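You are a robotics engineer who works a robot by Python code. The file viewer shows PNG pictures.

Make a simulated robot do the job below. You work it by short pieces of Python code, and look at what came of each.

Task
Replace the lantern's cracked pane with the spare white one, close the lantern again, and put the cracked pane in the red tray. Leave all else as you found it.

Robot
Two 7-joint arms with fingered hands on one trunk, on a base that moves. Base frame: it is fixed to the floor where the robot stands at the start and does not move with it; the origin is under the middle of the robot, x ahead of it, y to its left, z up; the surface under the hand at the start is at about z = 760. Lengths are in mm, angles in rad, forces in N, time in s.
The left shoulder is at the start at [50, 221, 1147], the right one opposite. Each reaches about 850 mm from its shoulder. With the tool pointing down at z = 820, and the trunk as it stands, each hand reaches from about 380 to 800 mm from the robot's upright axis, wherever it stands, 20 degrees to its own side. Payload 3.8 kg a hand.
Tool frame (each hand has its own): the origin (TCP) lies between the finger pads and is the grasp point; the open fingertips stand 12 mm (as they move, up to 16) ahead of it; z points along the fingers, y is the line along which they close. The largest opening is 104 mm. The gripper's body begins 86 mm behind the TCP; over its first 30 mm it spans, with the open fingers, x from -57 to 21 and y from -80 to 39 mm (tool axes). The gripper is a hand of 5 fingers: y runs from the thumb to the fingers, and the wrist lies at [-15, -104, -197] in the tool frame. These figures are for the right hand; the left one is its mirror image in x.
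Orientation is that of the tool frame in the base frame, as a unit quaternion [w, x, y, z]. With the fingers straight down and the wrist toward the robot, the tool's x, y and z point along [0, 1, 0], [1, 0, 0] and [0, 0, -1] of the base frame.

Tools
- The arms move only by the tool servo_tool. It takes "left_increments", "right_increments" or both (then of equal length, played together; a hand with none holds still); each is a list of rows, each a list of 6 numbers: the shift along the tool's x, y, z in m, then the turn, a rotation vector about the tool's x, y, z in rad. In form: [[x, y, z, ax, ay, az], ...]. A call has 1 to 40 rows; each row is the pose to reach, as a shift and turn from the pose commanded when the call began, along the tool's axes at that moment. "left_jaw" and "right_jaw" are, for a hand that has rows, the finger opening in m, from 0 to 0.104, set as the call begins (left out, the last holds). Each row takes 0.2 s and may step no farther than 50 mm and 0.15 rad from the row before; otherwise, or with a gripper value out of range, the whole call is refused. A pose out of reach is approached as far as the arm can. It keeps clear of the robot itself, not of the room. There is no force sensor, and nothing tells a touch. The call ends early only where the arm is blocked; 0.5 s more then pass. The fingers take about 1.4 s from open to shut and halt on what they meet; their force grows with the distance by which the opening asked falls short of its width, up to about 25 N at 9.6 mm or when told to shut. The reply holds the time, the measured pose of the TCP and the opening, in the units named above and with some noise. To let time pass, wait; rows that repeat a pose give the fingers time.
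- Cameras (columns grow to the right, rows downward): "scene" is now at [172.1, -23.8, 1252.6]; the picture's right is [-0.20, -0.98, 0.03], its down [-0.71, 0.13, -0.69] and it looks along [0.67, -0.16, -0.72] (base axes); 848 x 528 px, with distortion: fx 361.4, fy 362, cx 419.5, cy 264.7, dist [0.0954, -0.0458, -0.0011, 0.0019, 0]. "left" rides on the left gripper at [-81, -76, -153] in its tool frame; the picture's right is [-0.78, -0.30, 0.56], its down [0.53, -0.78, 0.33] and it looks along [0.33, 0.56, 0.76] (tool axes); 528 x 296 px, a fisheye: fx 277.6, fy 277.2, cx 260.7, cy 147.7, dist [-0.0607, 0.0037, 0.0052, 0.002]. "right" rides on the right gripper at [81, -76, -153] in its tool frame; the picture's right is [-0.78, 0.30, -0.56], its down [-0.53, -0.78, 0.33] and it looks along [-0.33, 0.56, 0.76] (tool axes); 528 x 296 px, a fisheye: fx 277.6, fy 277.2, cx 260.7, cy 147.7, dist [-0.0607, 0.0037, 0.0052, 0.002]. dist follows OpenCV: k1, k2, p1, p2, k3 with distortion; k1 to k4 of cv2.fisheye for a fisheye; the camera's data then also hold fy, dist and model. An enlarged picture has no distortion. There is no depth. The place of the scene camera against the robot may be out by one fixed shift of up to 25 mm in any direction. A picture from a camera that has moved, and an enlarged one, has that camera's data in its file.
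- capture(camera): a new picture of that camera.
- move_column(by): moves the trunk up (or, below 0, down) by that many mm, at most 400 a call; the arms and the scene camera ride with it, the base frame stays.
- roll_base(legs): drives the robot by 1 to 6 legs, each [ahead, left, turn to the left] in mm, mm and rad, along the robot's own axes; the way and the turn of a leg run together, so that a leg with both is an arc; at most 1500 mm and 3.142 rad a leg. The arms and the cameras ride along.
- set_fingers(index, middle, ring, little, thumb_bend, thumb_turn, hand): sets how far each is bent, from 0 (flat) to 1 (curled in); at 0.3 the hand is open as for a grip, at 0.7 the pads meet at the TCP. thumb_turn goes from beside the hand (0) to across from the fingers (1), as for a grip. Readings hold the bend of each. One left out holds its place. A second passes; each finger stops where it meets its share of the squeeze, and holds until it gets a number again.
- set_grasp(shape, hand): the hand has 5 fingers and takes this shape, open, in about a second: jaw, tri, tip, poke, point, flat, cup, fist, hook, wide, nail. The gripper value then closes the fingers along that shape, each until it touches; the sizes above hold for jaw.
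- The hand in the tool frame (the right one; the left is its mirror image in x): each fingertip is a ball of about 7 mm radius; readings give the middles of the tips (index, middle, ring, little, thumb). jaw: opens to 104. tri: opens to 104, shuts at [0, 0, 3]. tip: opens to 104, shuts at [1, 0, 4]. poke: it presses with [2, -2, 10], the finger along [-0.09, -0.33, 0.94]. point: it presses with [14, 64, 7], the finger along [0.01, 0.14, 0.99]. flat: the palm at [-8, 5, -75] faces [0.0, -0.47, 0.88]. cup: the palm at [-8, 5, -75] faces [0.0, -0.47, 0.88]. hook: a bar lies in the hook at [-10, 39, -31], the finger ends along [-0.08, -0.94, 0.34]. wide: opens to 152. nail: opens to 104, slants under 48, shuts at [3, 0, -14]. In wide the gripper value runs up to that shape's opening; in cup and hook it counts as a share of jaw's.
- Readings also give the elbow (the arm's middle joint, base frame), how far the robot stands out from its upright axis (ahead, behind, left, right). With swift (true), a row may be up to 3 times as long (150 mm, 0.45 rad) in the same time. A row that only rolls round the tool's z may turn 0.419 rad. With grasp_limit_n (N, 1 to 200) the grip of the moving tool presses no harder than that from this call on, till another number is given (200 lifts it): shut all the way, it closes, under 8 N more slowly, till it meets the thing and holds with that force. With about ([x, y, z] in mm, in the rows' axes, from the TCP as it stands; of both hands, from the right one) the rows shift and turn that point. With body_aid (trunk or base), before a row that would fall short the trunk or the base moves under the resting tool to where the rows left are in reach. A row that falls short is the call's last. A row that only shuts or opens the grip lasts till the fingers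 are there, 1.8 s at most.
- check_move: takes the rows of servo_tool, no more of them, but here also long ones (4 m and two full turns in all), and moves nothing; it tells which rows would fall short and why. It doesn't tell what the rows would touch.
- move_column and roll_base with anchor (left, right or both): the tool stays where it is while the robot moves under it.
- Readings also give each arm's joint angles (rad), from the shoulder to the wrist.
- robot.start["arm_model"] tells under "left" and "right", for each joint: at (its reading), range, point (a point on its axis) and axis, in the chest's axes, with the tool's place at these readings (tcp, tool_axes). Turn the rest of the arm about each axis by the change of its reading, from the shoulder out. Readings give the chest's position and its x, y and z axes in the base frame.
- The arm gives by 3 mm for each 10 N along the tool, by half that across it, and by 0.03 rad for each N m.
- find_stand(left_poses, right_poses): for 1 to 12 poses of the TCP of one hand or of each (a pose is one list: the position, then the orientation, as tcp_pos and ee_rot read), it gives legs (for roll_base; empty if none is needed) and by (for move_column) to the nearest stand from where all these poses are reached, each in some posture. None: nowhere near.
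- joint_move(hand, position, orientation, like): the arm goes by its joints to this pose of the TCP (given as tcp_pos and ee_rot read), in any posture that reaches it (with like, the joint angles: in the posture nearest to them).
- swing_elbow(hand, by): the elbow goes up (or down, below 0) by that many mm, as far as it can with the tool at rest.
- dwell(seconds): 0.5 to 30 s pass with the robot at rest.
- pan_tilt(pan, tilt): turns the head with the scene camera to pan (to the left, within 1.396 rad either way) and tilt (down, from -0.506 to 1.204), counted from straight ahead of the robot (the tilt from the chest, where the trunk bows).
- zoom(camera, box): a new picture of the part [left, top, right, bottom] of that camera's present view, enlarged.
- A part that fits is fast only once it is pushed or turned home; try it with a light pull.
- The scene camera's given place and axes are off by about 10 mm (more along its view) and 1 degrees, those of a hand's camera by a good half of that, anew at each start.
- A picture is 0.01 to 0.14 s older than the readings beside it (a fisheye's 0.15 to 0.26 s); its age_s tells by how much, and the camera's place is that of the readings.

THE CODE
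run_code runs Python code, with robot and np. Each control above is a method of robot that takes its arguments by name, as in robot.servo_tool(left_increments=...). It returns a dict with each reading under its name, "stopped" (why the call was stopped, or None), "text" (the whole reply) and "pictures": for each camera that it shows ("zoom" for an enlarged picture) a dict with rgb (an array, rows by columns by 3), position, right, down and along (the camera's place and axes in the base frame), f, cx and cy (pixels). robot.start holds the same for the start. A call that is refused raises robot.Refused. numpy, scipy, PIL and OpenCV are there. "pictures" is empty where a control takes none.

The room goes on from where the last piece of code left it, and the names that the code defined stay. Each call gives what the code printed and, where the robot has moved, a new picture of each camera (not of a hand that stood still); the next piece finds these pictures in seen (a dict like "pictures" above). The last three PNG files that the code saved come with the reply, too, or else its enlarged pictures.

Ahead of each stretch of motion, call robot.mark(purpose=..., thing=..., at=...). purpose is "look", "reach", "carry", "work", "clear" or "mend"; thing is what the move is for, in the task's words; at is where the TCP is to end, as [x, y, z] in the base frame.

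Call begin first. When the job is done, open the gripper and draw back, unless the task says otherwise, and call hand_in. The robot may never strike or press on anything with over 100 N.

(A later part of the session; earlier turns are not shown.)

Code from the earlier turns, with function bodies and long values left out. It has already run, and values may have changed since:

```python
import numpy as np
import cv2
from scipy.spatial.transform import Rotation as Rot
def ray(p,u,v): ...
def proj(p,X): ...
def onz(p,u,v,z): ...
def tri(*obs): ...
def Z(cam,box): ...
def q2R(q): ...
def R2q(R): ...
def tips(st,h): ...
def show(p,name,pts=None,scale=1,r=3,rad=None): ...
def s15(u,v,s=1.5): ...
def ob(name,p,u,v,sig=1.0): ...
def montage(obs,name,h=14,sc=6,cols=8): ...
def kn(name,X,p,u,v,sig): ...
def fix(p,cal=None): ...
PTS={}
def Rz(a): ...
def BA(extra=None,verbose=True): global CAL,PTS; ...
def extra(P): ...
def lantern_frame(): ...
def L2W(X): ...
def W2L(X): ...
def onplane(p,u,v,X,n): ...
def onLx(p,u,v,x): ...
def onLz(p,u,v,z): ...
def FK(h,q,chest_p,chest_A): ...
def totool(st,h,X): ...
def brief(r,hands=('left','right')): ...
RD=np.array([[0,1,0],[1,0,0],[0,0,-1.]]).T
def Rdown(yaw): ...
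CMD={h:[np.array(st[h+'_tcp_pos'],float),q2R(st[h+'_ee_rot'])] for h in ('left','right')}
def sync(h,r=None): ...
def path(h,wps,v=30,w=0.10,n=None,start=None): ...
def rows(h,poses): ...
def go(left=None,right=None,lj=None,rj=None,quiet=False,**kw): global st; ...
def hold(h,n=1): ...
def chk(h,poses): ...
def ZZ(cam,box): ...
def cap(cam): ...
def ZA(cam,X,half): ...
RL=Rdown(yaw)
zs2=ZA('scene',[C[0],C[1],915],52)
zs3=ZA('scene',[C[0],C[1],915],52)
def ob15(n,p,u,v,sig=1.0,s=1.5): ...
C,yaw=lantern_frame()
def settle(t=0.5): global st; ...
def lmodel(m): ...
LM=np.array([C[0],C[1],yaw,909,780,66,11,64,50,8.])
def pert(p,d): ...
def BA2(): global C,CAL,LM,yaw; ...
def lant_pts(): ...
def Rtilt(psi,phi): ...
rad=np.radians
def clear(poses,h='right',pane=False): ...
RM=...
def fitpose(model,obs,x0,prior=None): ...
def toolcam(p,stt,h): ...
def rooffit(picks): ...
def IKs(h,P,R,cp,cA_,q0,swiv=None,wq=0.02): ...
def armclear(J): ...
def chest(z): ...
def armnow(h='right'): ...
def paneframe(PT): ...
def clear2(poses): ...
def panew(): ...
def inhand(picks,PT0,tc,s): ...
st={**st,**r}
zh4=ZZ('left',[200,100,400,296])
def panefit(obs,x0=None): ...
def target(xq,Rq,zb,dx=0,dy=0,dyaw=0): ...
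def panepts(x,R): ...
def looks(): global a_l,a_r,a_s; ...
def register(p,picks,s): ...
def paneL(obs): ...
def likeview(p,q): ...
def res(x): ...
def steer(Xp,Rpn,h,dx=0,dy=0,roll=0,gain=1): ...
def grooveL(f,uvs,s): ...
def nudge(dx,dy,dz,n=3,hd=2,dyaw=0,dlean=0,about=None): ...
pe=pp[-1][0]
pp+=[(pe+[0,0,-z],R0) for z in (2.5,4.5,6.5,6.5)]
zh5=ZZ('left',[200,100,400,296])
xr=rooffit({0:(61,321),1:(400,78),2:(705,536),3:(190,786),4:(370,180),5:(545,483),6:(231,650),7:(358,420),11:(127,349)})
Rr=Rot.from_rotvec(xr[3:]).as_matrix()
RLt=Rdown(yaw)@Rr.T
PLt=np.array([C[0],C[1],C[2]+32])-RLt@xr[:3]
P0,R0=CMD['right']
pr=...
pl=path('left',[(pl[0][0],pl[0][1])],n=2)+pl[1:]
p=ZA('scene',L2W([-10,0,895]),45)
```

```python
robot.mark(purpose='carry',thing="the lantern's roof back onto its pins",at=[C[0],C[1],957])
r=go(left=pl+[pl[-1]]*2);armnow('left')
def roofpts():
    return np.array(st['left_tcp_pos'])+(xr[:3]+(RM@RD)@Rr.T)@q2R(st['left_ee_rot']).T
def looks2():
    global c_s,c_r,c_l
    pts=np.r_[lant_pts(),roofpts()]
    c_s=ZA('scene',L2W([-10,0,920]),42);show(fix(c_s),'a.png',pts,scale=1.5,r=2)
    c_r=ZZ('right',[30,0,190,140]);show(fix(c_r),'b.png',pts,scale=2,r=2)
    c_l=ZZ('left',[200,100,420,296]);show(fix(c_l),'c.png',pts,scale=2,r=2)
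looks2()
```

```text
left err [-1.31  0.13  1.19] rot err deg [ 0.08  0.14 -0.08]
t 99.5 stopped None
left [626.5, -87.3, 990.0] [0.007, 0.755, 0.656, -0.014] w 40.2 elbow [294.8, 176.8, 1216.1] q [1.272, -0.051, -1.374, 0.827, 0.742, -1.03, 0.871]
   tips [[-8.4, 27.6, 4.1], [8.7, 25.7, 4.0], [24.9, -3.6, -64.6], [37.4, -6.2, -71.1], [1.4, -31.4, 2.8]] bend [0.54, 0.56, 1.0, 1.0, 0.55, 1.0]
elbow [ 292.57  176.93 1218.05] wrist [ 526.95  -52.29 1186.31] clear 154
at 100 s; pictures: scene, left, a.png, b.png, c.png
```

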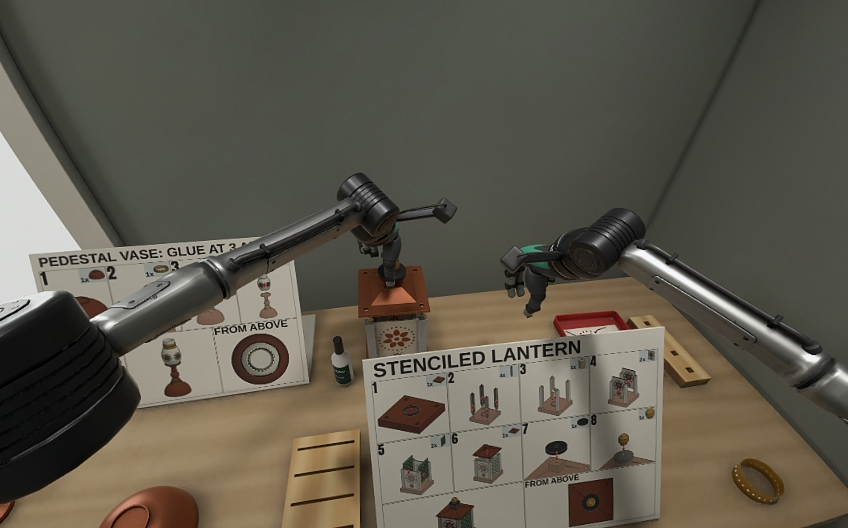

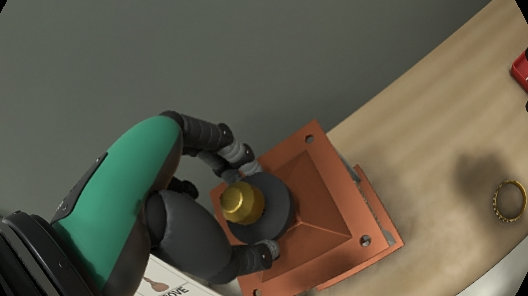

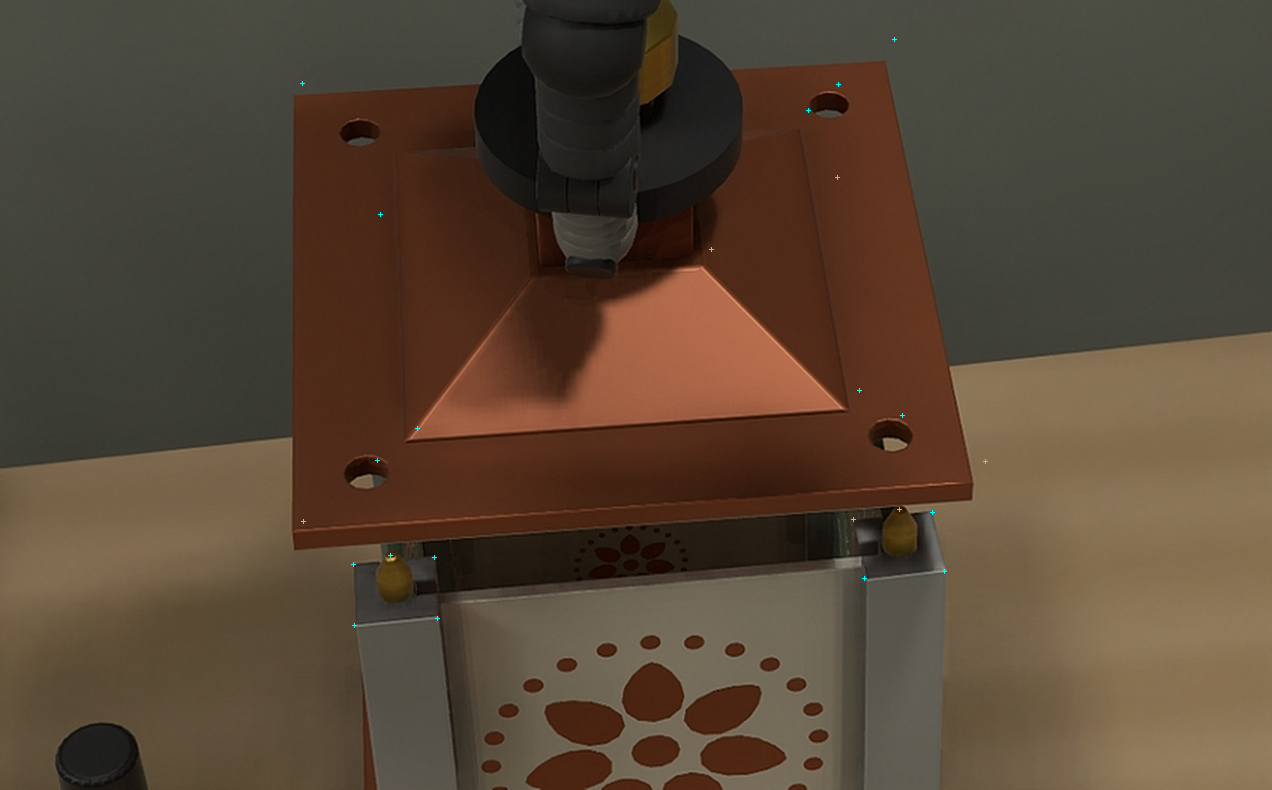

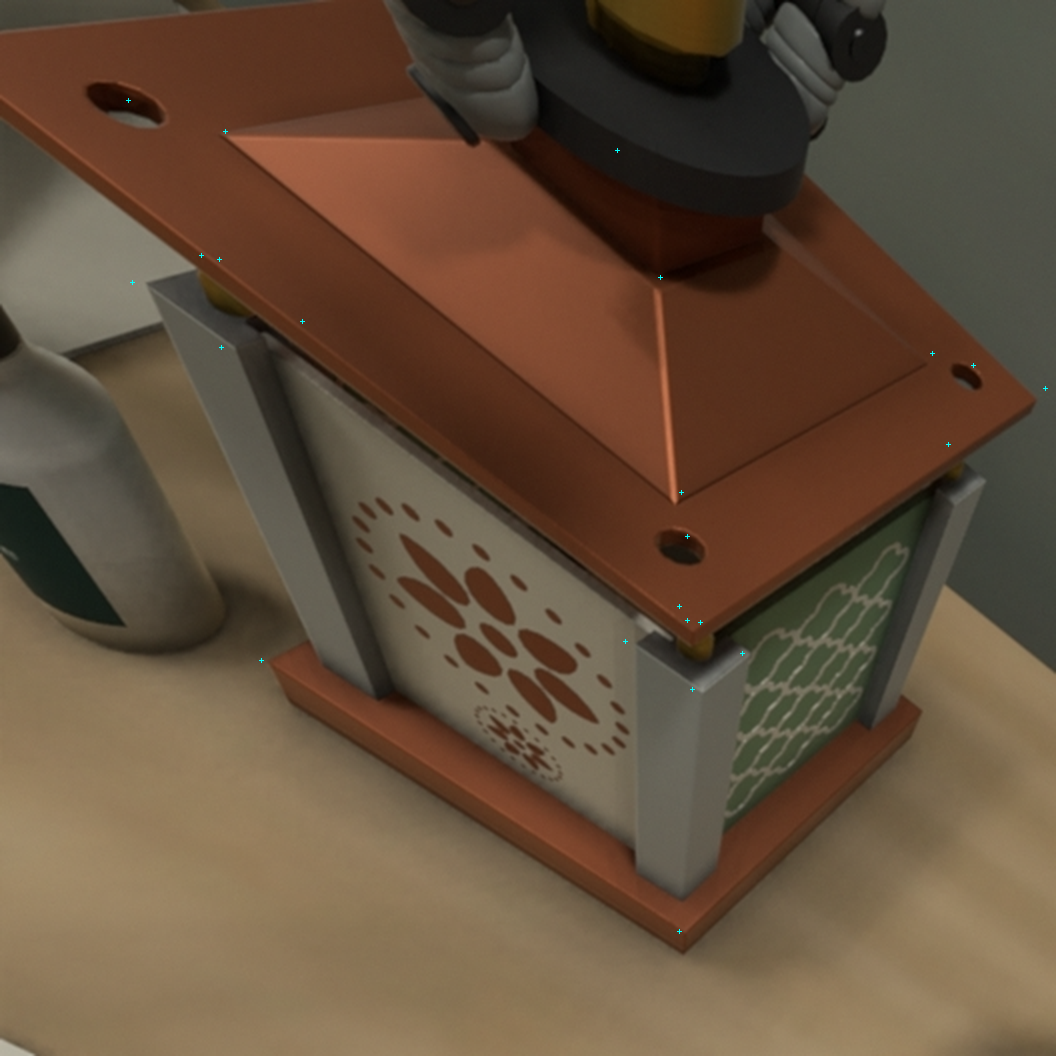

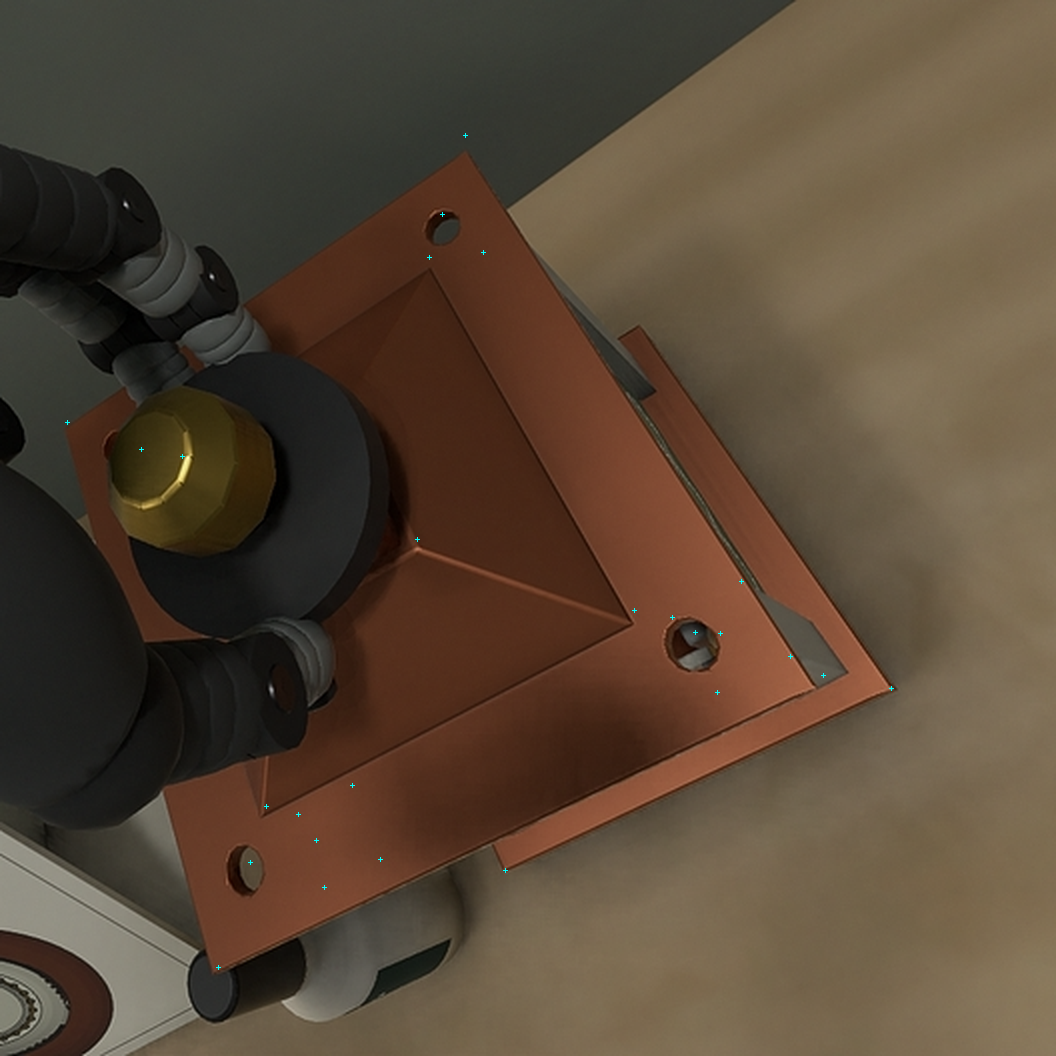

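```python
def roofL(obs):
    M=RM@Rz(yaw).T
    x,e=fitpose(M,obs,np.r_[C[0],C[1],940,0,0,0]);R=Rot.from_rotvec(x[3:]).as_matrix()@Rz(yaw)
    H=np.array([[-50,50,-5],[-50,-50,-5],[50,50,-5],[50,-50,-5.]])
    print('holes (underside) rel. post tops FL,FR,BL,BR\n',W2L(x[:3]+H@R.T)-H*[1,1,0]-[0,0,LM[3]],'rms',round(e,2),'rot',np.degrees(x[3:]))
    return x[:3],R
def mk(f,s,d,sg=1): return [(i,f,*s15(*uv,s),sg) for i,uv in d.items()]
SP2=dict(pFL_bl=(354,565),pFL_fl=(356,626),pFL_fr=(439,620),pFR_fl=(864,579),pFR_fr=(944,571),pFR_br=(933,512))
RP2=dict(pFL_fl=(147,283),pFL_fr=(235,346),pFR_fl=(636,643),pFR_fr=(701,691),pFR_br=(750,653),bFL=(269,662),bFR=(684,935),bBR=(922,711),pBR_br=(985,480))
fs=register(c_s,SP2,1.5);fr=register(c_r,RP2,2);fl=register(c_l,dict(bFR=(893,688),bFL=(504,871),bBR=(639,325),pFR_fr=(847,672)),2)
Xr,Rro=roofL(mk(fs,1.5,{0:(293,95),1:(885,61),2:(972,483),3:(293,532),5:(848,410),6:(407,441),8:(828,104),9:(890,435),10:(366,472)})
 +mk(fr,2,{1:(1035,398),2:(695,630),4:(927,364),5:(677,502),6:(221,134),8:(966,377),9:(680,546),10:(126,105)})
 +mk(fl,2,{0:(64,426),1:(466,151),2:(817,688),3:(213,973),4:(430,269),5:(633,624),6:(261,817),7:(417,548)},1.5))
```

```text
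scene reg [-0.02 -0.09 -0.34] [-0.   -0.    0.05] rms 0.4
right reg [-1.5  0.2 -0. ] [ 0.14 -0.06 -0.1 ] rms 0.59
left reg [-7.01 -1.15  6.41] [-0.42  0.83 -0.2 ] rms 5.65
holes (underside) rel. post tops FL,FR,BL,BR
 [[-0.86  3.41 30.7 ]
 [-0.89  3.45 27.89]
 [-0.87  3.4  30.19]
 [-0.9   3.44 27.38]] rms 3.27 rot [ 1.63  0.15 -0.01]
at 100 s; pictures: none, as the robot has not moved
```

```python
fl=register(c_l,dict(bFR=(893,688),bFL=(504,871),bBR=(639,325),qFR_fr=(847,672)),2)
OS=mk(fs,1.5,{0:(293,95),1:(885,61),2:(972,483),3:(293,532),5:(848,410),6:(407,441),8:(828,104),9:(890,435),10:(366,472)})
OR=mk(fr,2,{1:(1035,398),2:(695,630),4:(927,364),5:(677,502),6:(221,134),8:(966,377),9:(680,546),10:(126,105)})
LPK={0:(64,426),1:(466,151),2:(817,688),3:(213,973),4:(430,269),5:(633,624),6:(261,817),7:(417,548)}
_=roofL(OS+OR)
Xr,Rro=roofL(OS+OR+mk(fl,2,LPK,2))
```

```text
left reg [0.22 0.43 0.56] [-0.04  0.01  0.01] rms 0.6
holes (underside) rel. post tops FL,FR,BL,BR
 [[-2.43  2.65 31.57]
 [-2.55  2.68 29.15]
 [-2.43  2.54 30.88]
 [-2.56  2.57 28.45]] rms 0.58 rot [ 1.42  0.28 -0.07]
holes (underside) rel. post tops FL,FR,BL,BR
 [[-2.41  2.65 31.58]
 [-2.57  2.68 29.15]
 [-2.41  2.51 30.91]
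 [-2.57  2.54 28.48]] rms 0.54 rot [ 1.42  0.26 -0.09]
at 100 s; pictures: none, as the robot has not moved
```

```python
def steer2(Xr,Rro,h):
    dR=Rz(yaw)@Rro.T;P0,R0=CMD['left'];bd=np.array([C[0],C[1],LM[3]+5+h])
    return bd+dR@(P0-Xr),dR@R0
Pn,Rn=steer2(Xr,Rro,12.0);print(Pn)
Rt=q2R(st['left_ee_rot']);xr=np.r_[totool(st,'left',Xr),0,0,0];Rr=Rt.T@Rro@RD
r=go(left=path('left',[(Pn+[0,0,8],Rn),(Pn,Rn)],n=4)+[(Pn,Rn)]*2)
looks2()
```

```text
[629.85 -89.05 970.76]
left err [-0.75  0.25  2.64] rot err deg [ 0.17  0.01 -0.08]
t 101.6 stopped None
left [629.1, -88.8, 973.4] [0.018, 0.754, 0.656, -0.019] w 40.2 elbow [293.2, 177.2, 1216.2] q [1.26, -0.054, -1.419, 0.794, 0.764, -0.96, 0.89]
   tips [[-8.4, 27.6, 4.1], [8.7, 25.7, 4.0], [24.9, -3.6, -64.6], [37.4, -6.2, -71.1], [0.2, -31.3, 3.3]] bend [0.54, 0.56, 1.0, 1.0, 0.55, 1.0]
at 102 s; pictures: scene, left, a.png, b.png, c.png
```

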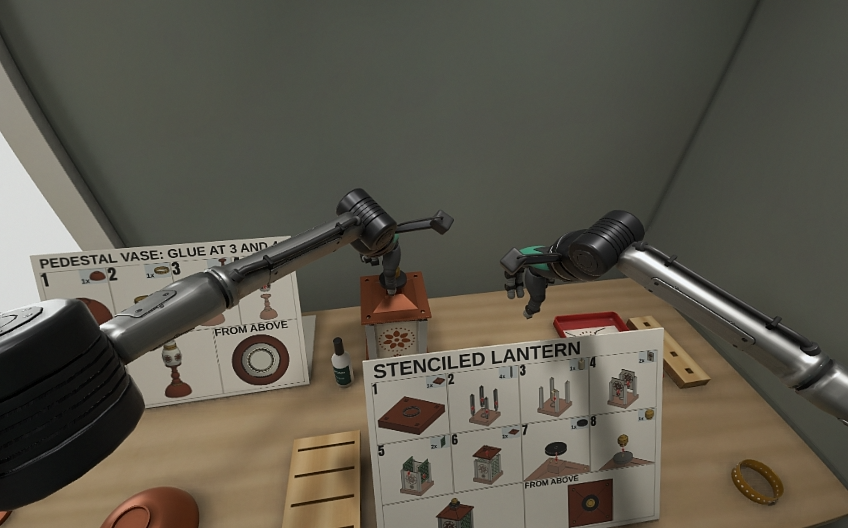

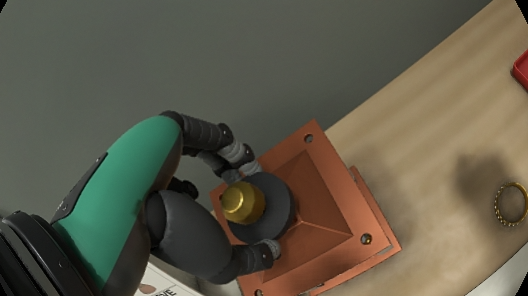

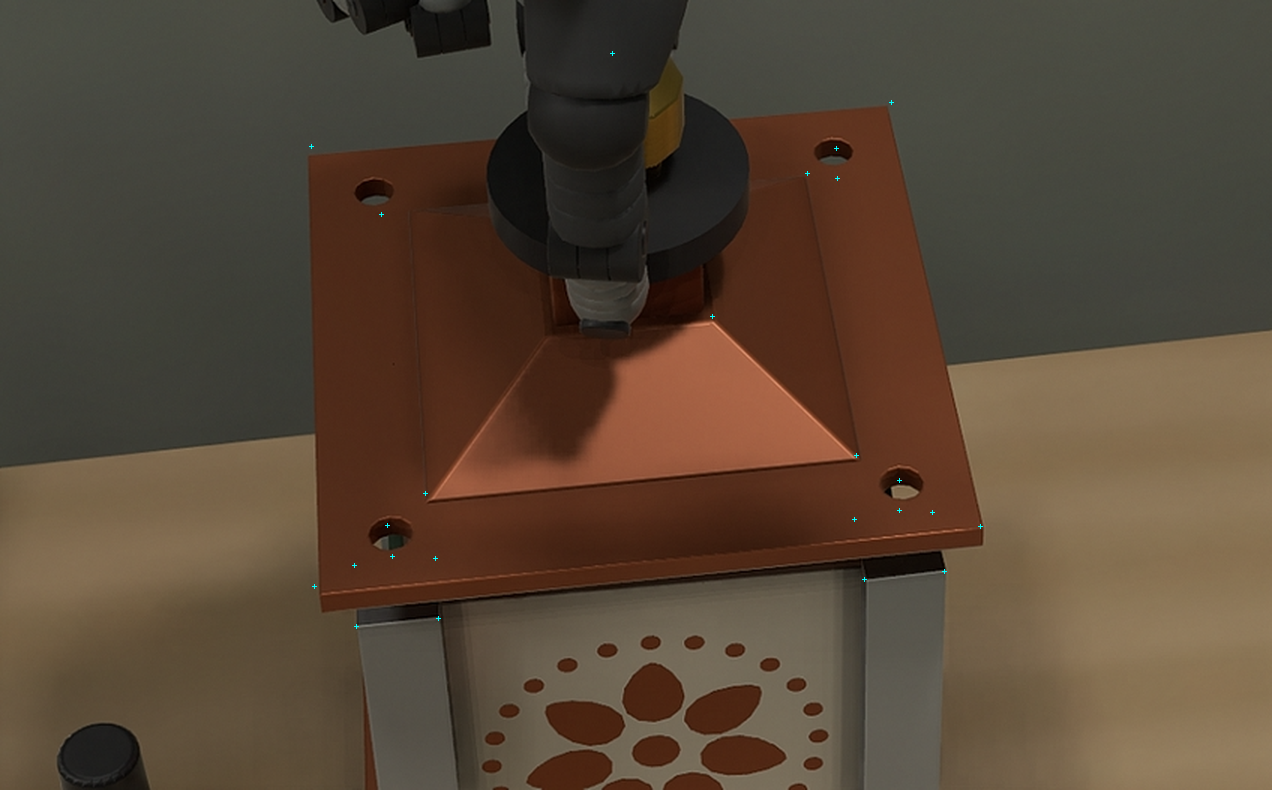

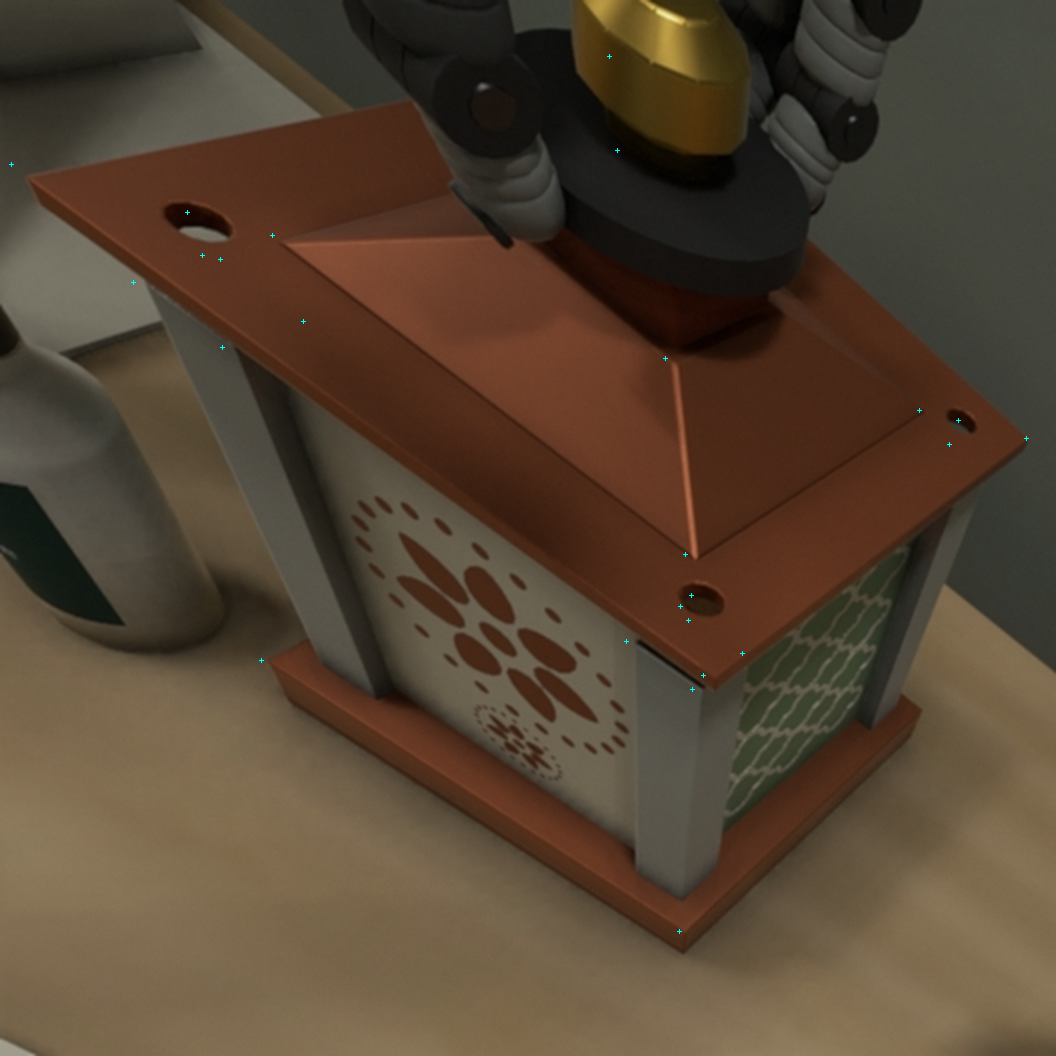

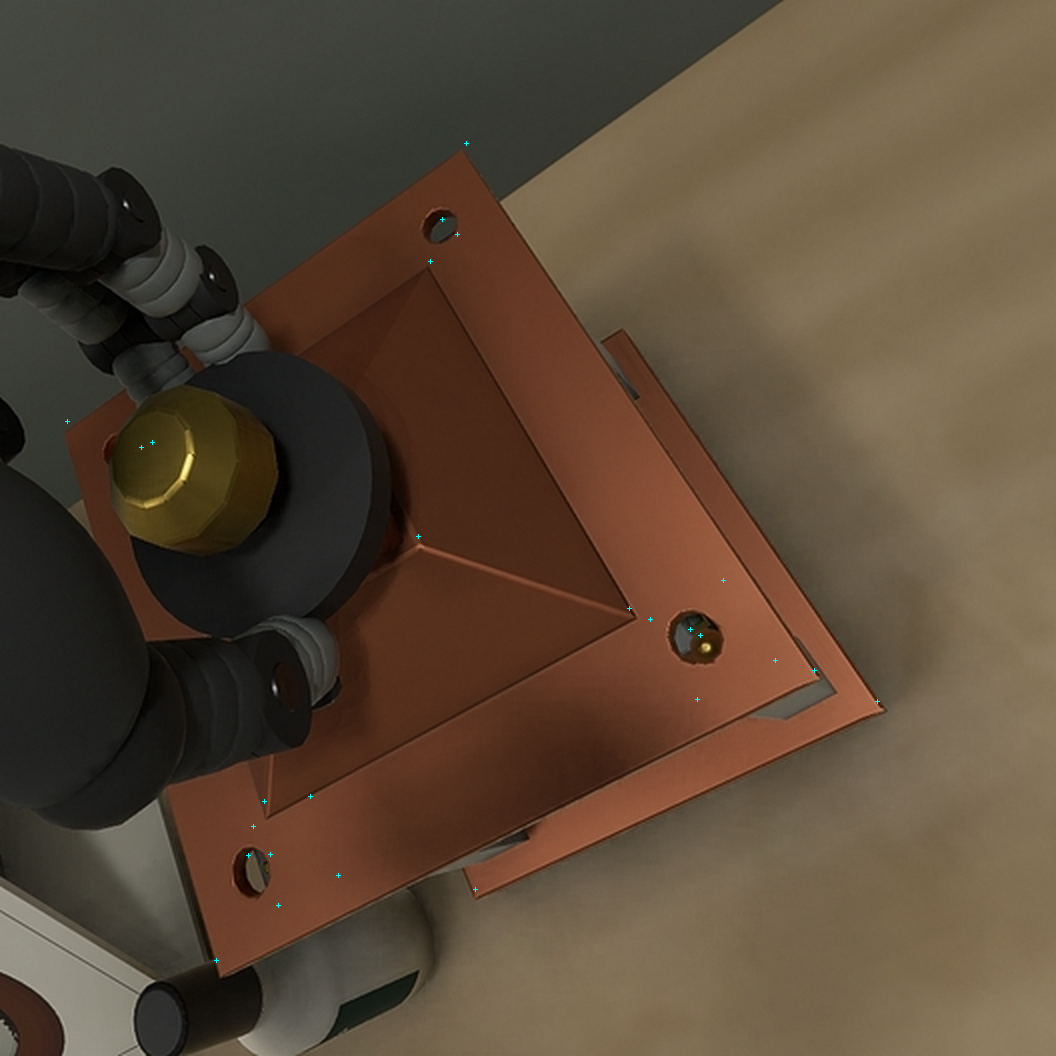

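```python
fs=register(c_s,dict(pFL_fl=(357,626),pFL_fr=(440,620),pFR_fl=(865,579),pFR_fr=(945,571)),1.5);fr=register(c_r,RP2,2)
fl=register(c_l,dict(bFR=(886,711),bFL=(476,898),bBR=(623,329),qFR_fr=(836,692)),2)
Xr,Rro=roofL(mk(fs,1.5,{0:(308,155),1:(888,106),2:(983,529),3:(320,594),5:(858,458),6:(427,501),8:(833,151),9:(901,483),10:(390,533)})
 +mk(fr,2,{1:(1028,440),2:(715,679),3:(26,177),4:(920,411),5:(696,558),6:(282,242),8:(962,420),9:(701,598),10:(197,222)})
 +mk(fl,2,{0:(65,432),1:(462,150),2:(819,677),3:(220,978),4:(428,267),5:(636,616),6:(267,818),7:(419,545)},2))
```

```text
scene reg [-0.04 -0.01 -0.07] [-0.   -0.01  0.05] rms 0.35
right reg [-1.4   0.22 -0.03] [ 0.14 -0.05 -0.1 ] rms 0.59
left reg [ 0.04 -0.38  1.33] [ 0.13 -0.07 -0.04] rms 0.92
holes (underside) rel. post tops FL,FR,BL,BR
 [[-0.37 -0.01 12.43]
 [ 0.83 -0.   12.33]
 [-0.38  1.19 12.59]
 [ 0.82  1.2  12.49]] rms 0.62 rot [ 0.05 -0.1   0.69]
at 102 s; pictures: none, as the robot has not moved
```

```python
pp=[steer2(Xr,Rro,h) for h in (11.5,10,7.5,5,2.5,0.5,-1,-1)]
r=go(left=pp)
def looks3():
    global c_s,c_r
    pts=np.array([PTS[k] for k in ('rFL','rFR','rBR','rBL','bFL','bFR')])
    c_s=ZA('scene',L2W([-10,0,920]),42);show(fix(c_s),'a.png',pts,scale=1.5,r=2)
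    c_r=ZZ('right',[30,0,190,140]);show(fix(c_r),'b.png',pts,scale=2,r=2)
looks3()
```

```text
left err [-0.67  1.02  2.4 ] rot err deg [ 0.22 -0.1   0.13]
t 103.7 stopped None
left [629.0, -88.6, 959.7] [0.018, 0.757, 0.653, -0.019] w 38.8 elbow [292.4, 173.0, 1213.3] q [1.26, -0.066, -1.461, 0.761, 0.792, -0.92, 0.888]
   tips [[-8.0, 27.2, 3.6], [8.9, 24.8, 3.2], [24.9, -3.6, -64.6], [37.4, -6.2, -71.1], [-0.5, -29.0, 2.6]] bend [0.55, 0.57, 1.0, 1.0, 0.55, 1.0]
at 104 s; pictures: scene, left, a.png, b.png
```

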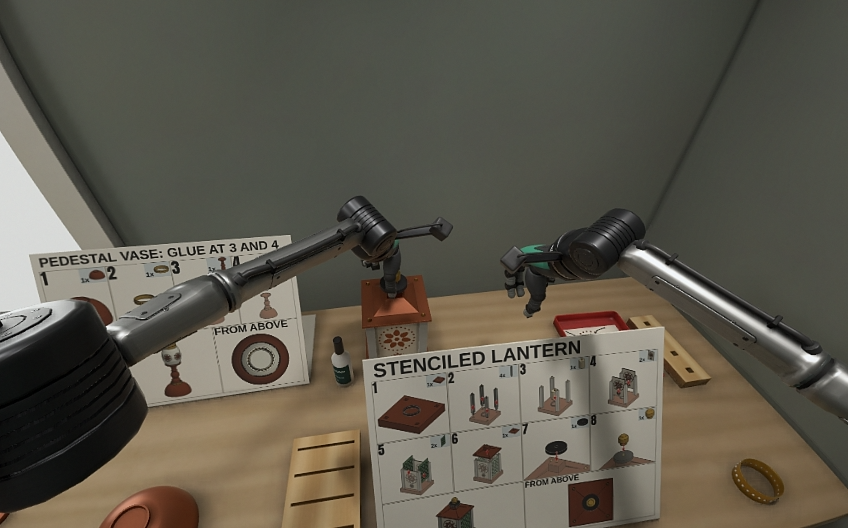

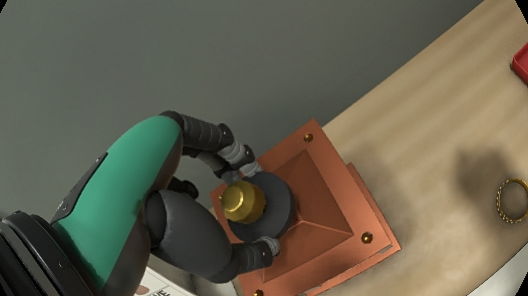

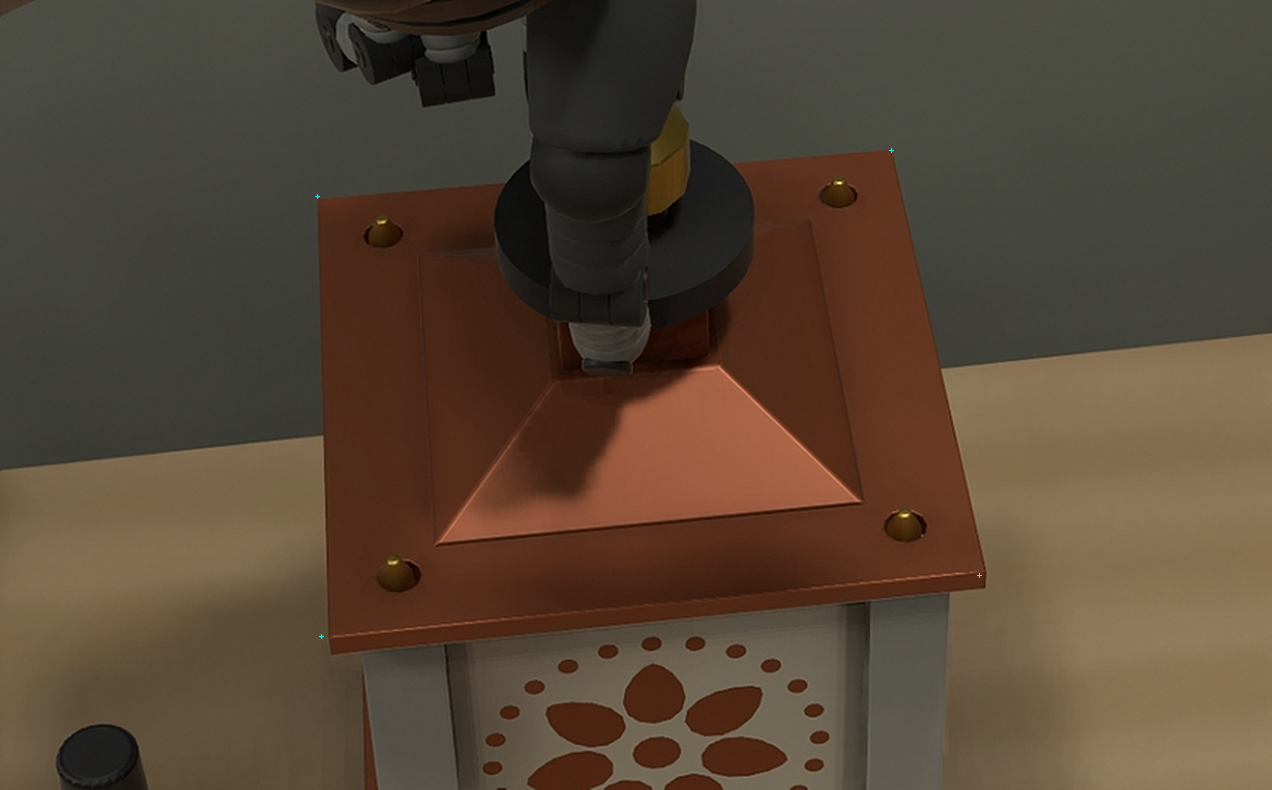

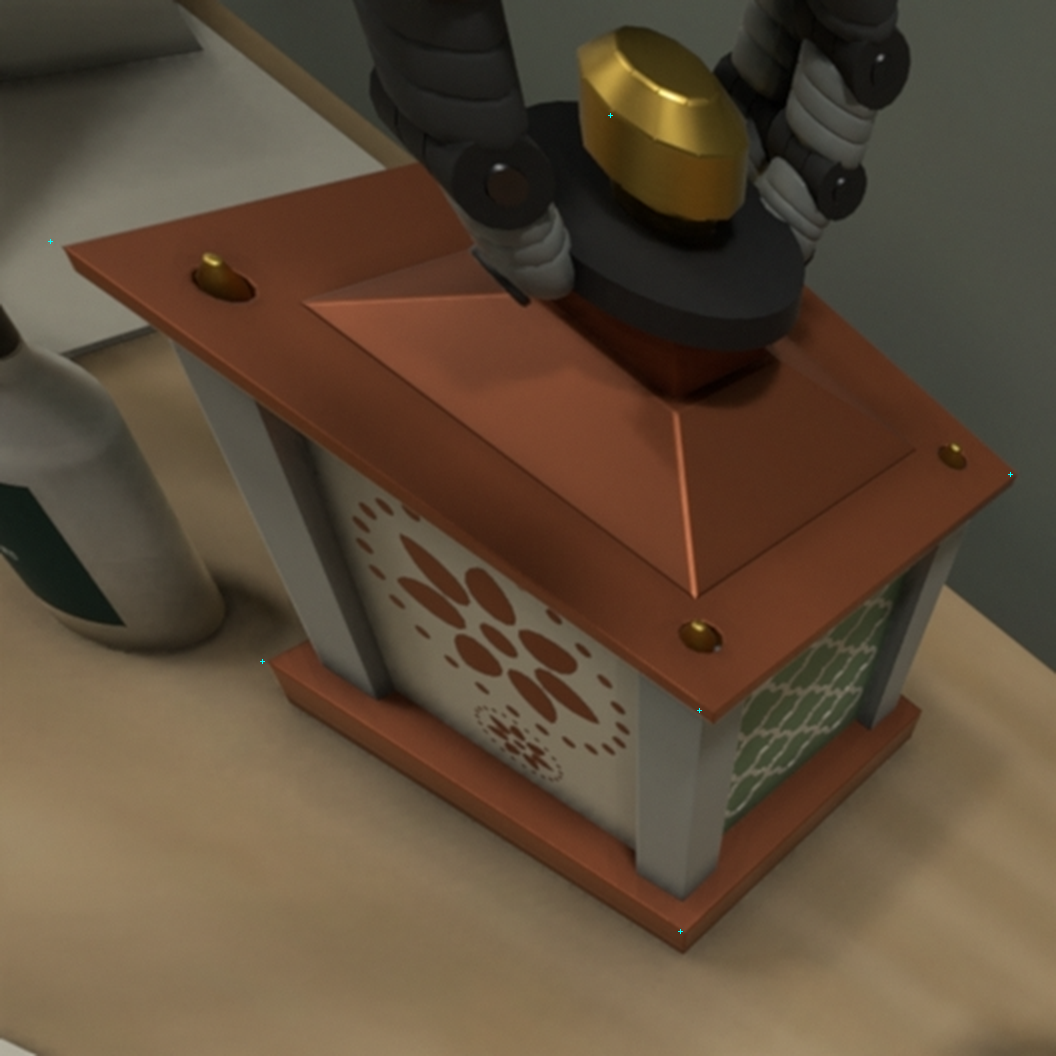

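```python
P0,R0=CMD['left']
dR=Rz(rad(-0.45));Pc=P0+Rz(yaw)@[0,0.5,0];R1_=dR@R0
robot.mark(purpose='work',thing="press the lantern's roof home",at=list(Pc-[0,0,5]))
r=go(left=[(Pc-[0,0,z],R1_) for z in (1,2.5,4,5.5,5.5,5.5)])
looks3()
```

```text
left err [-0.61  1.02  5.  ] rot err deg [ 0.04 -0.27 -0.15]
t 104.9 stopped None
left [629.1, -88.1, 956.8] [0.02, 0.761, 0.648, -0.019] w 35.8 elbow [289.2, 172.4, 1213.6] q [1.255, -0.07, -1.457, 0.749, 0.796, -0.904, 0.871]
   tips [[-7.7, 25.1, 4.5], [9.1, 22.4, 3.6], [24.9, -3.6, -64.6], [37.4, -6.2, -71.1], [0.8, -26.9, 1.8]] bend [0.56, 0.59, 1.0, 1.0, 0.57, 1.0]
at 105 s; pictures: scene, a.png, b.png
```

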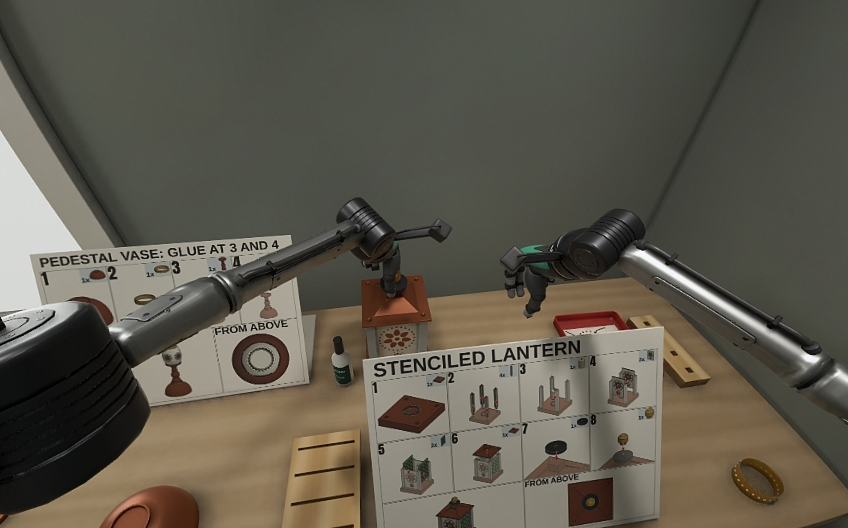

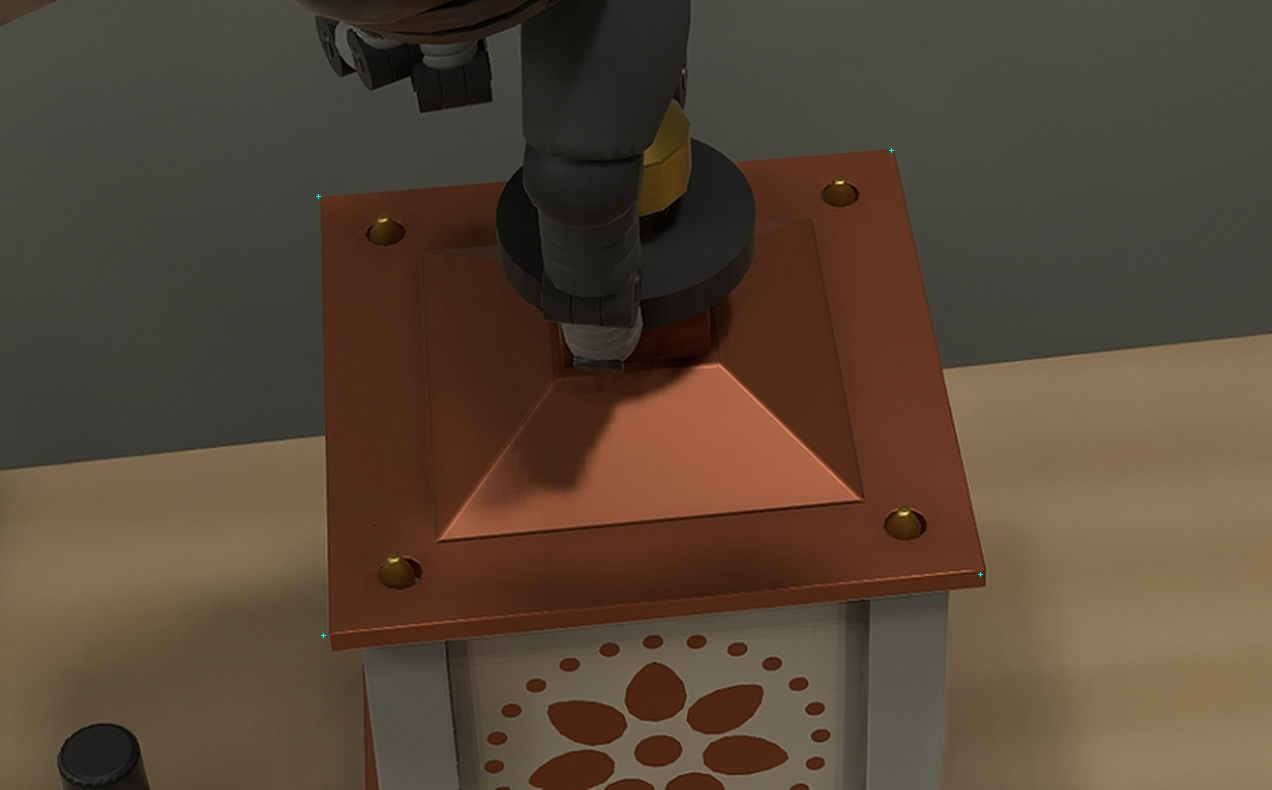

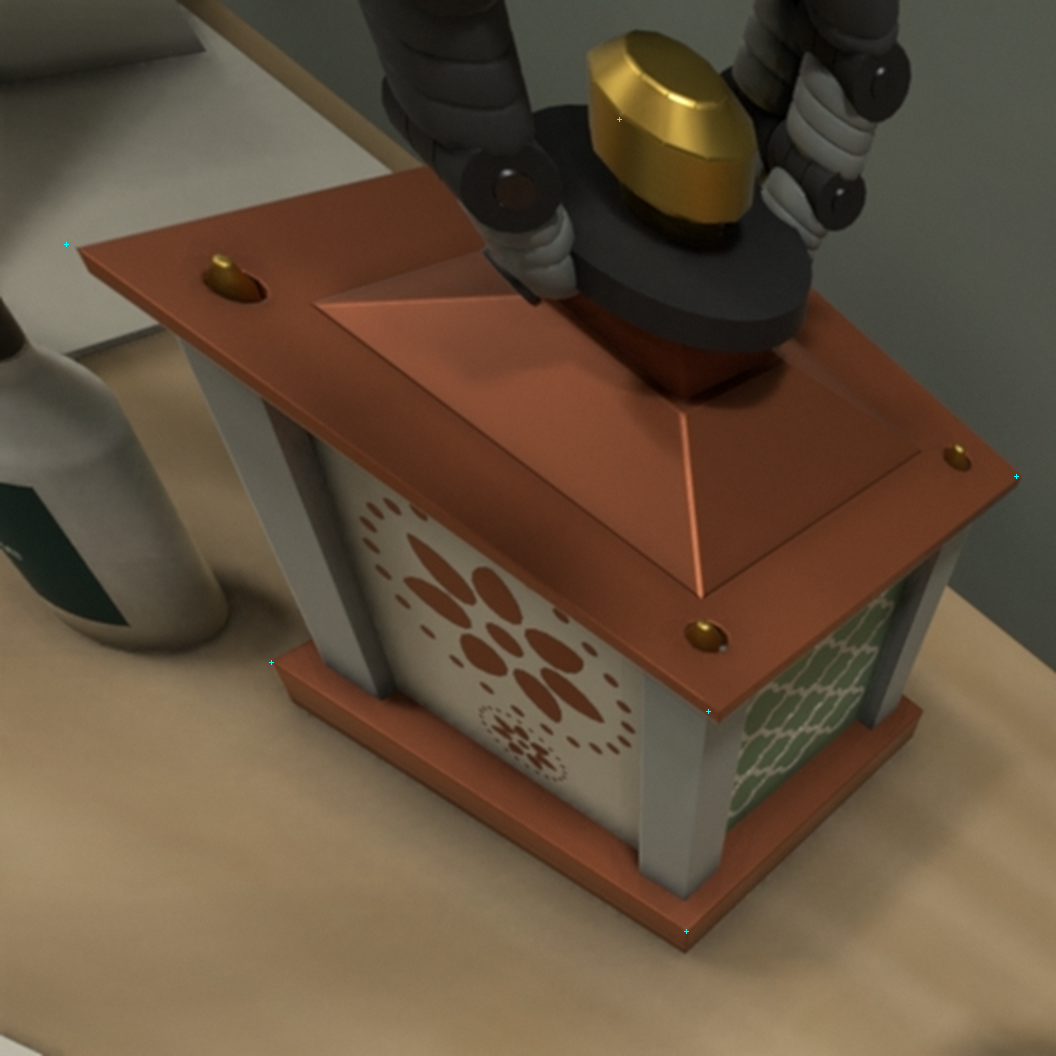

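```python
o=[]
for nm,p in (('start',zs2),('gripped',zs3)):
    for u,v in ((298,370),(570,346),(292,186),(537,166)): o.append((nm,p,u,v))
montage(o,'a.png',h=20,sc=7,cols=4)
g=lambda p:cv2.cvtColor(p['rgb'],cv2.COLOR_RGB2GRAY).astype(np.float32)
def shift(a,b,u,v,h,S=6):
    T=cv2.resize(g(a)[v-h:v+h,u-h:u+h],None,fx=8,fy=8,interpolation=cv2.INTER_CUBIC);I=cv2.resize(g(b)[v-h-S:v+h+S,u-h-S:u+h+S],None,fx=8,fy=8,interpolation=cv2.INTER_CUBIC)
    m=cv2.matchTemplate(I,T,cv2.TM_CCOEFF_NORMED);_,mx,_,l=cv2.minMaxLoc(m);return np.array(l)/8-S,round(mx,2)
for nm,u,v,h in (('roofFL',262,406,10),('roofFR',611,374,10),('roofBL',260,169,10),('roofBR',566,146,10),('pinFL',297,365,5),('pinFR',571,340,5),('pinBL',291,181,5),('pinBR',537,161,5),('crack',408,478,14),('bottle',138,470,24)):
    print(nm,shift(zs2,zs3,u,v,h))
```

```text
roofFL (array([ 1.  , -0.12]), 0.77)
roofFR (array([ 1.38, -1.38]), 0.94)
roofBL (array([ 6.  , -0.88]), 0.5)
roofBR (array([ 0.  , -1.25]), 0.96)
pinFL (array([ 0.5 , -0.25]), 0.98)
pinFR (array([-0.25, -1.38]), 0.96)
pinBL (array([-0.5 , -1.75]), 0.95)
pinBR (array([ 0.12, -2.38]), 0.98)
crack (array([-0.25, -0.88]), 0.99)
bottle (array([-0.5 , -1.62]), 0.98)
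at 105 s; pictures: a.png
```

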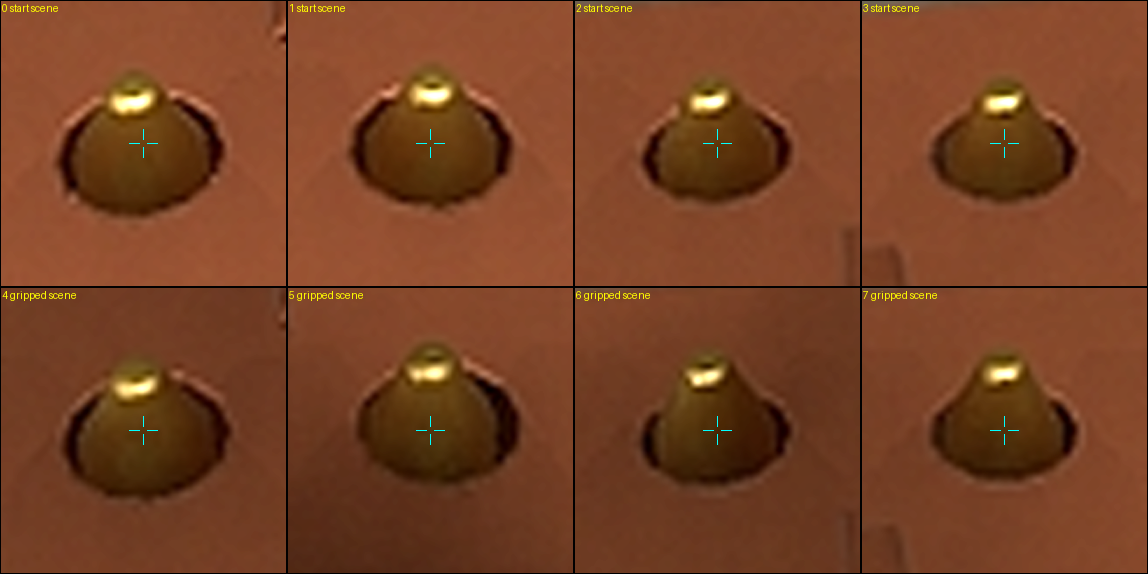

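```python
P0,R0=CMD['left']
robot.mark(purpose='clear',thing="the closed lantern",at=[540,110,1060])
r=go(left=[(P0+[0,0,2.5],R0),(P0+[0,0,4],R0),(P0+[0,0,4],R0)],lj=80)
P0,R0=CMD['left']
pl=path('left',[(P0+[0,0,58],R0),([590,-20,1045],RL),([540,110,1060],Rdown(0))],v=28)
print(clear(pl,'left')[:2])
r=go(left=pl,right=hold('right'),lj=100,rj=100)
r=settle()
looks3()
p=ZA('scene',[545,-535,790],40);show(p,'c.png')
```

```text
left err [-0.81  0.72  1.3 ] rot err deg [0.23 0.05 0.  ]
t 106.0 stopped None
left [628.9, -88.4, 957.1] [0.017, 0.76, 0.649, -0.02] w 64.6 elbow [289.2, 172.4, 1213.6] q [1.255, -0.066, -1.457, 0.754, 0.796, -0.911, 0.874]
   tips [[-9.0, 42.3, 4.0], [8.7, 39.5, 4.0], [24.8, -6.9, -59.8], [36.6, -8.1, -66.2], [0.0, -42.5, 3.3]] bend [0.44, 0.45, 0.98, 0.99, 0.47, 1.0]
[('w2', (129, 0)), ('wrist', (135, 0))]
left err [-0.5  0.6  2.2] rot err deg [-0.08 -0.08 -0.32]
right err [-1.7  0.9 -0.1] rot err deg [ 0.08 -0.08 -0.32]
t 108.9 stopped None
left [539.5, 110.6, 1062.2] [0.001, 0.709, 0.705, 0.0] w 94.8 elbow [244.1, 397.3, 1247.6] q [1.339, 0.737, -1.4, 1.805, 0.82, -1.299, 1.112]
   tips [[-9.2, 57.1, 3.5], [9.0, 56.6, 4.2], [25.4, -7.3, -55.7], [35.4, -8.4, -61.4], [0.7, -58.2, 1.2]] bend [0.32, 0.32, 0.95, 0.96, 0.35, 0.97]
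right [518.3, -299.1, 974.9] [0.0, 0.709, 0.705, 0.001] w 95.9 elbow [115.2, -442.1, 1138.4] q [0.41, 0.906, -0.456, 1.813, 0.674, -1.155, 0.522]
   tips [[9.2, 55.0, 3.6], [-7.3, 57.3, 4.2], [-24.8, -7.1, -55.6], [-36.2, -7.9, -62.1], [-0.1, -57.9, 1.6]] bend [0.32, 0.32, 0.95, 0.96, 0.35, 0.98]
at 109 s; pictures: scene, right, left, a.png, b.png, c.png
```

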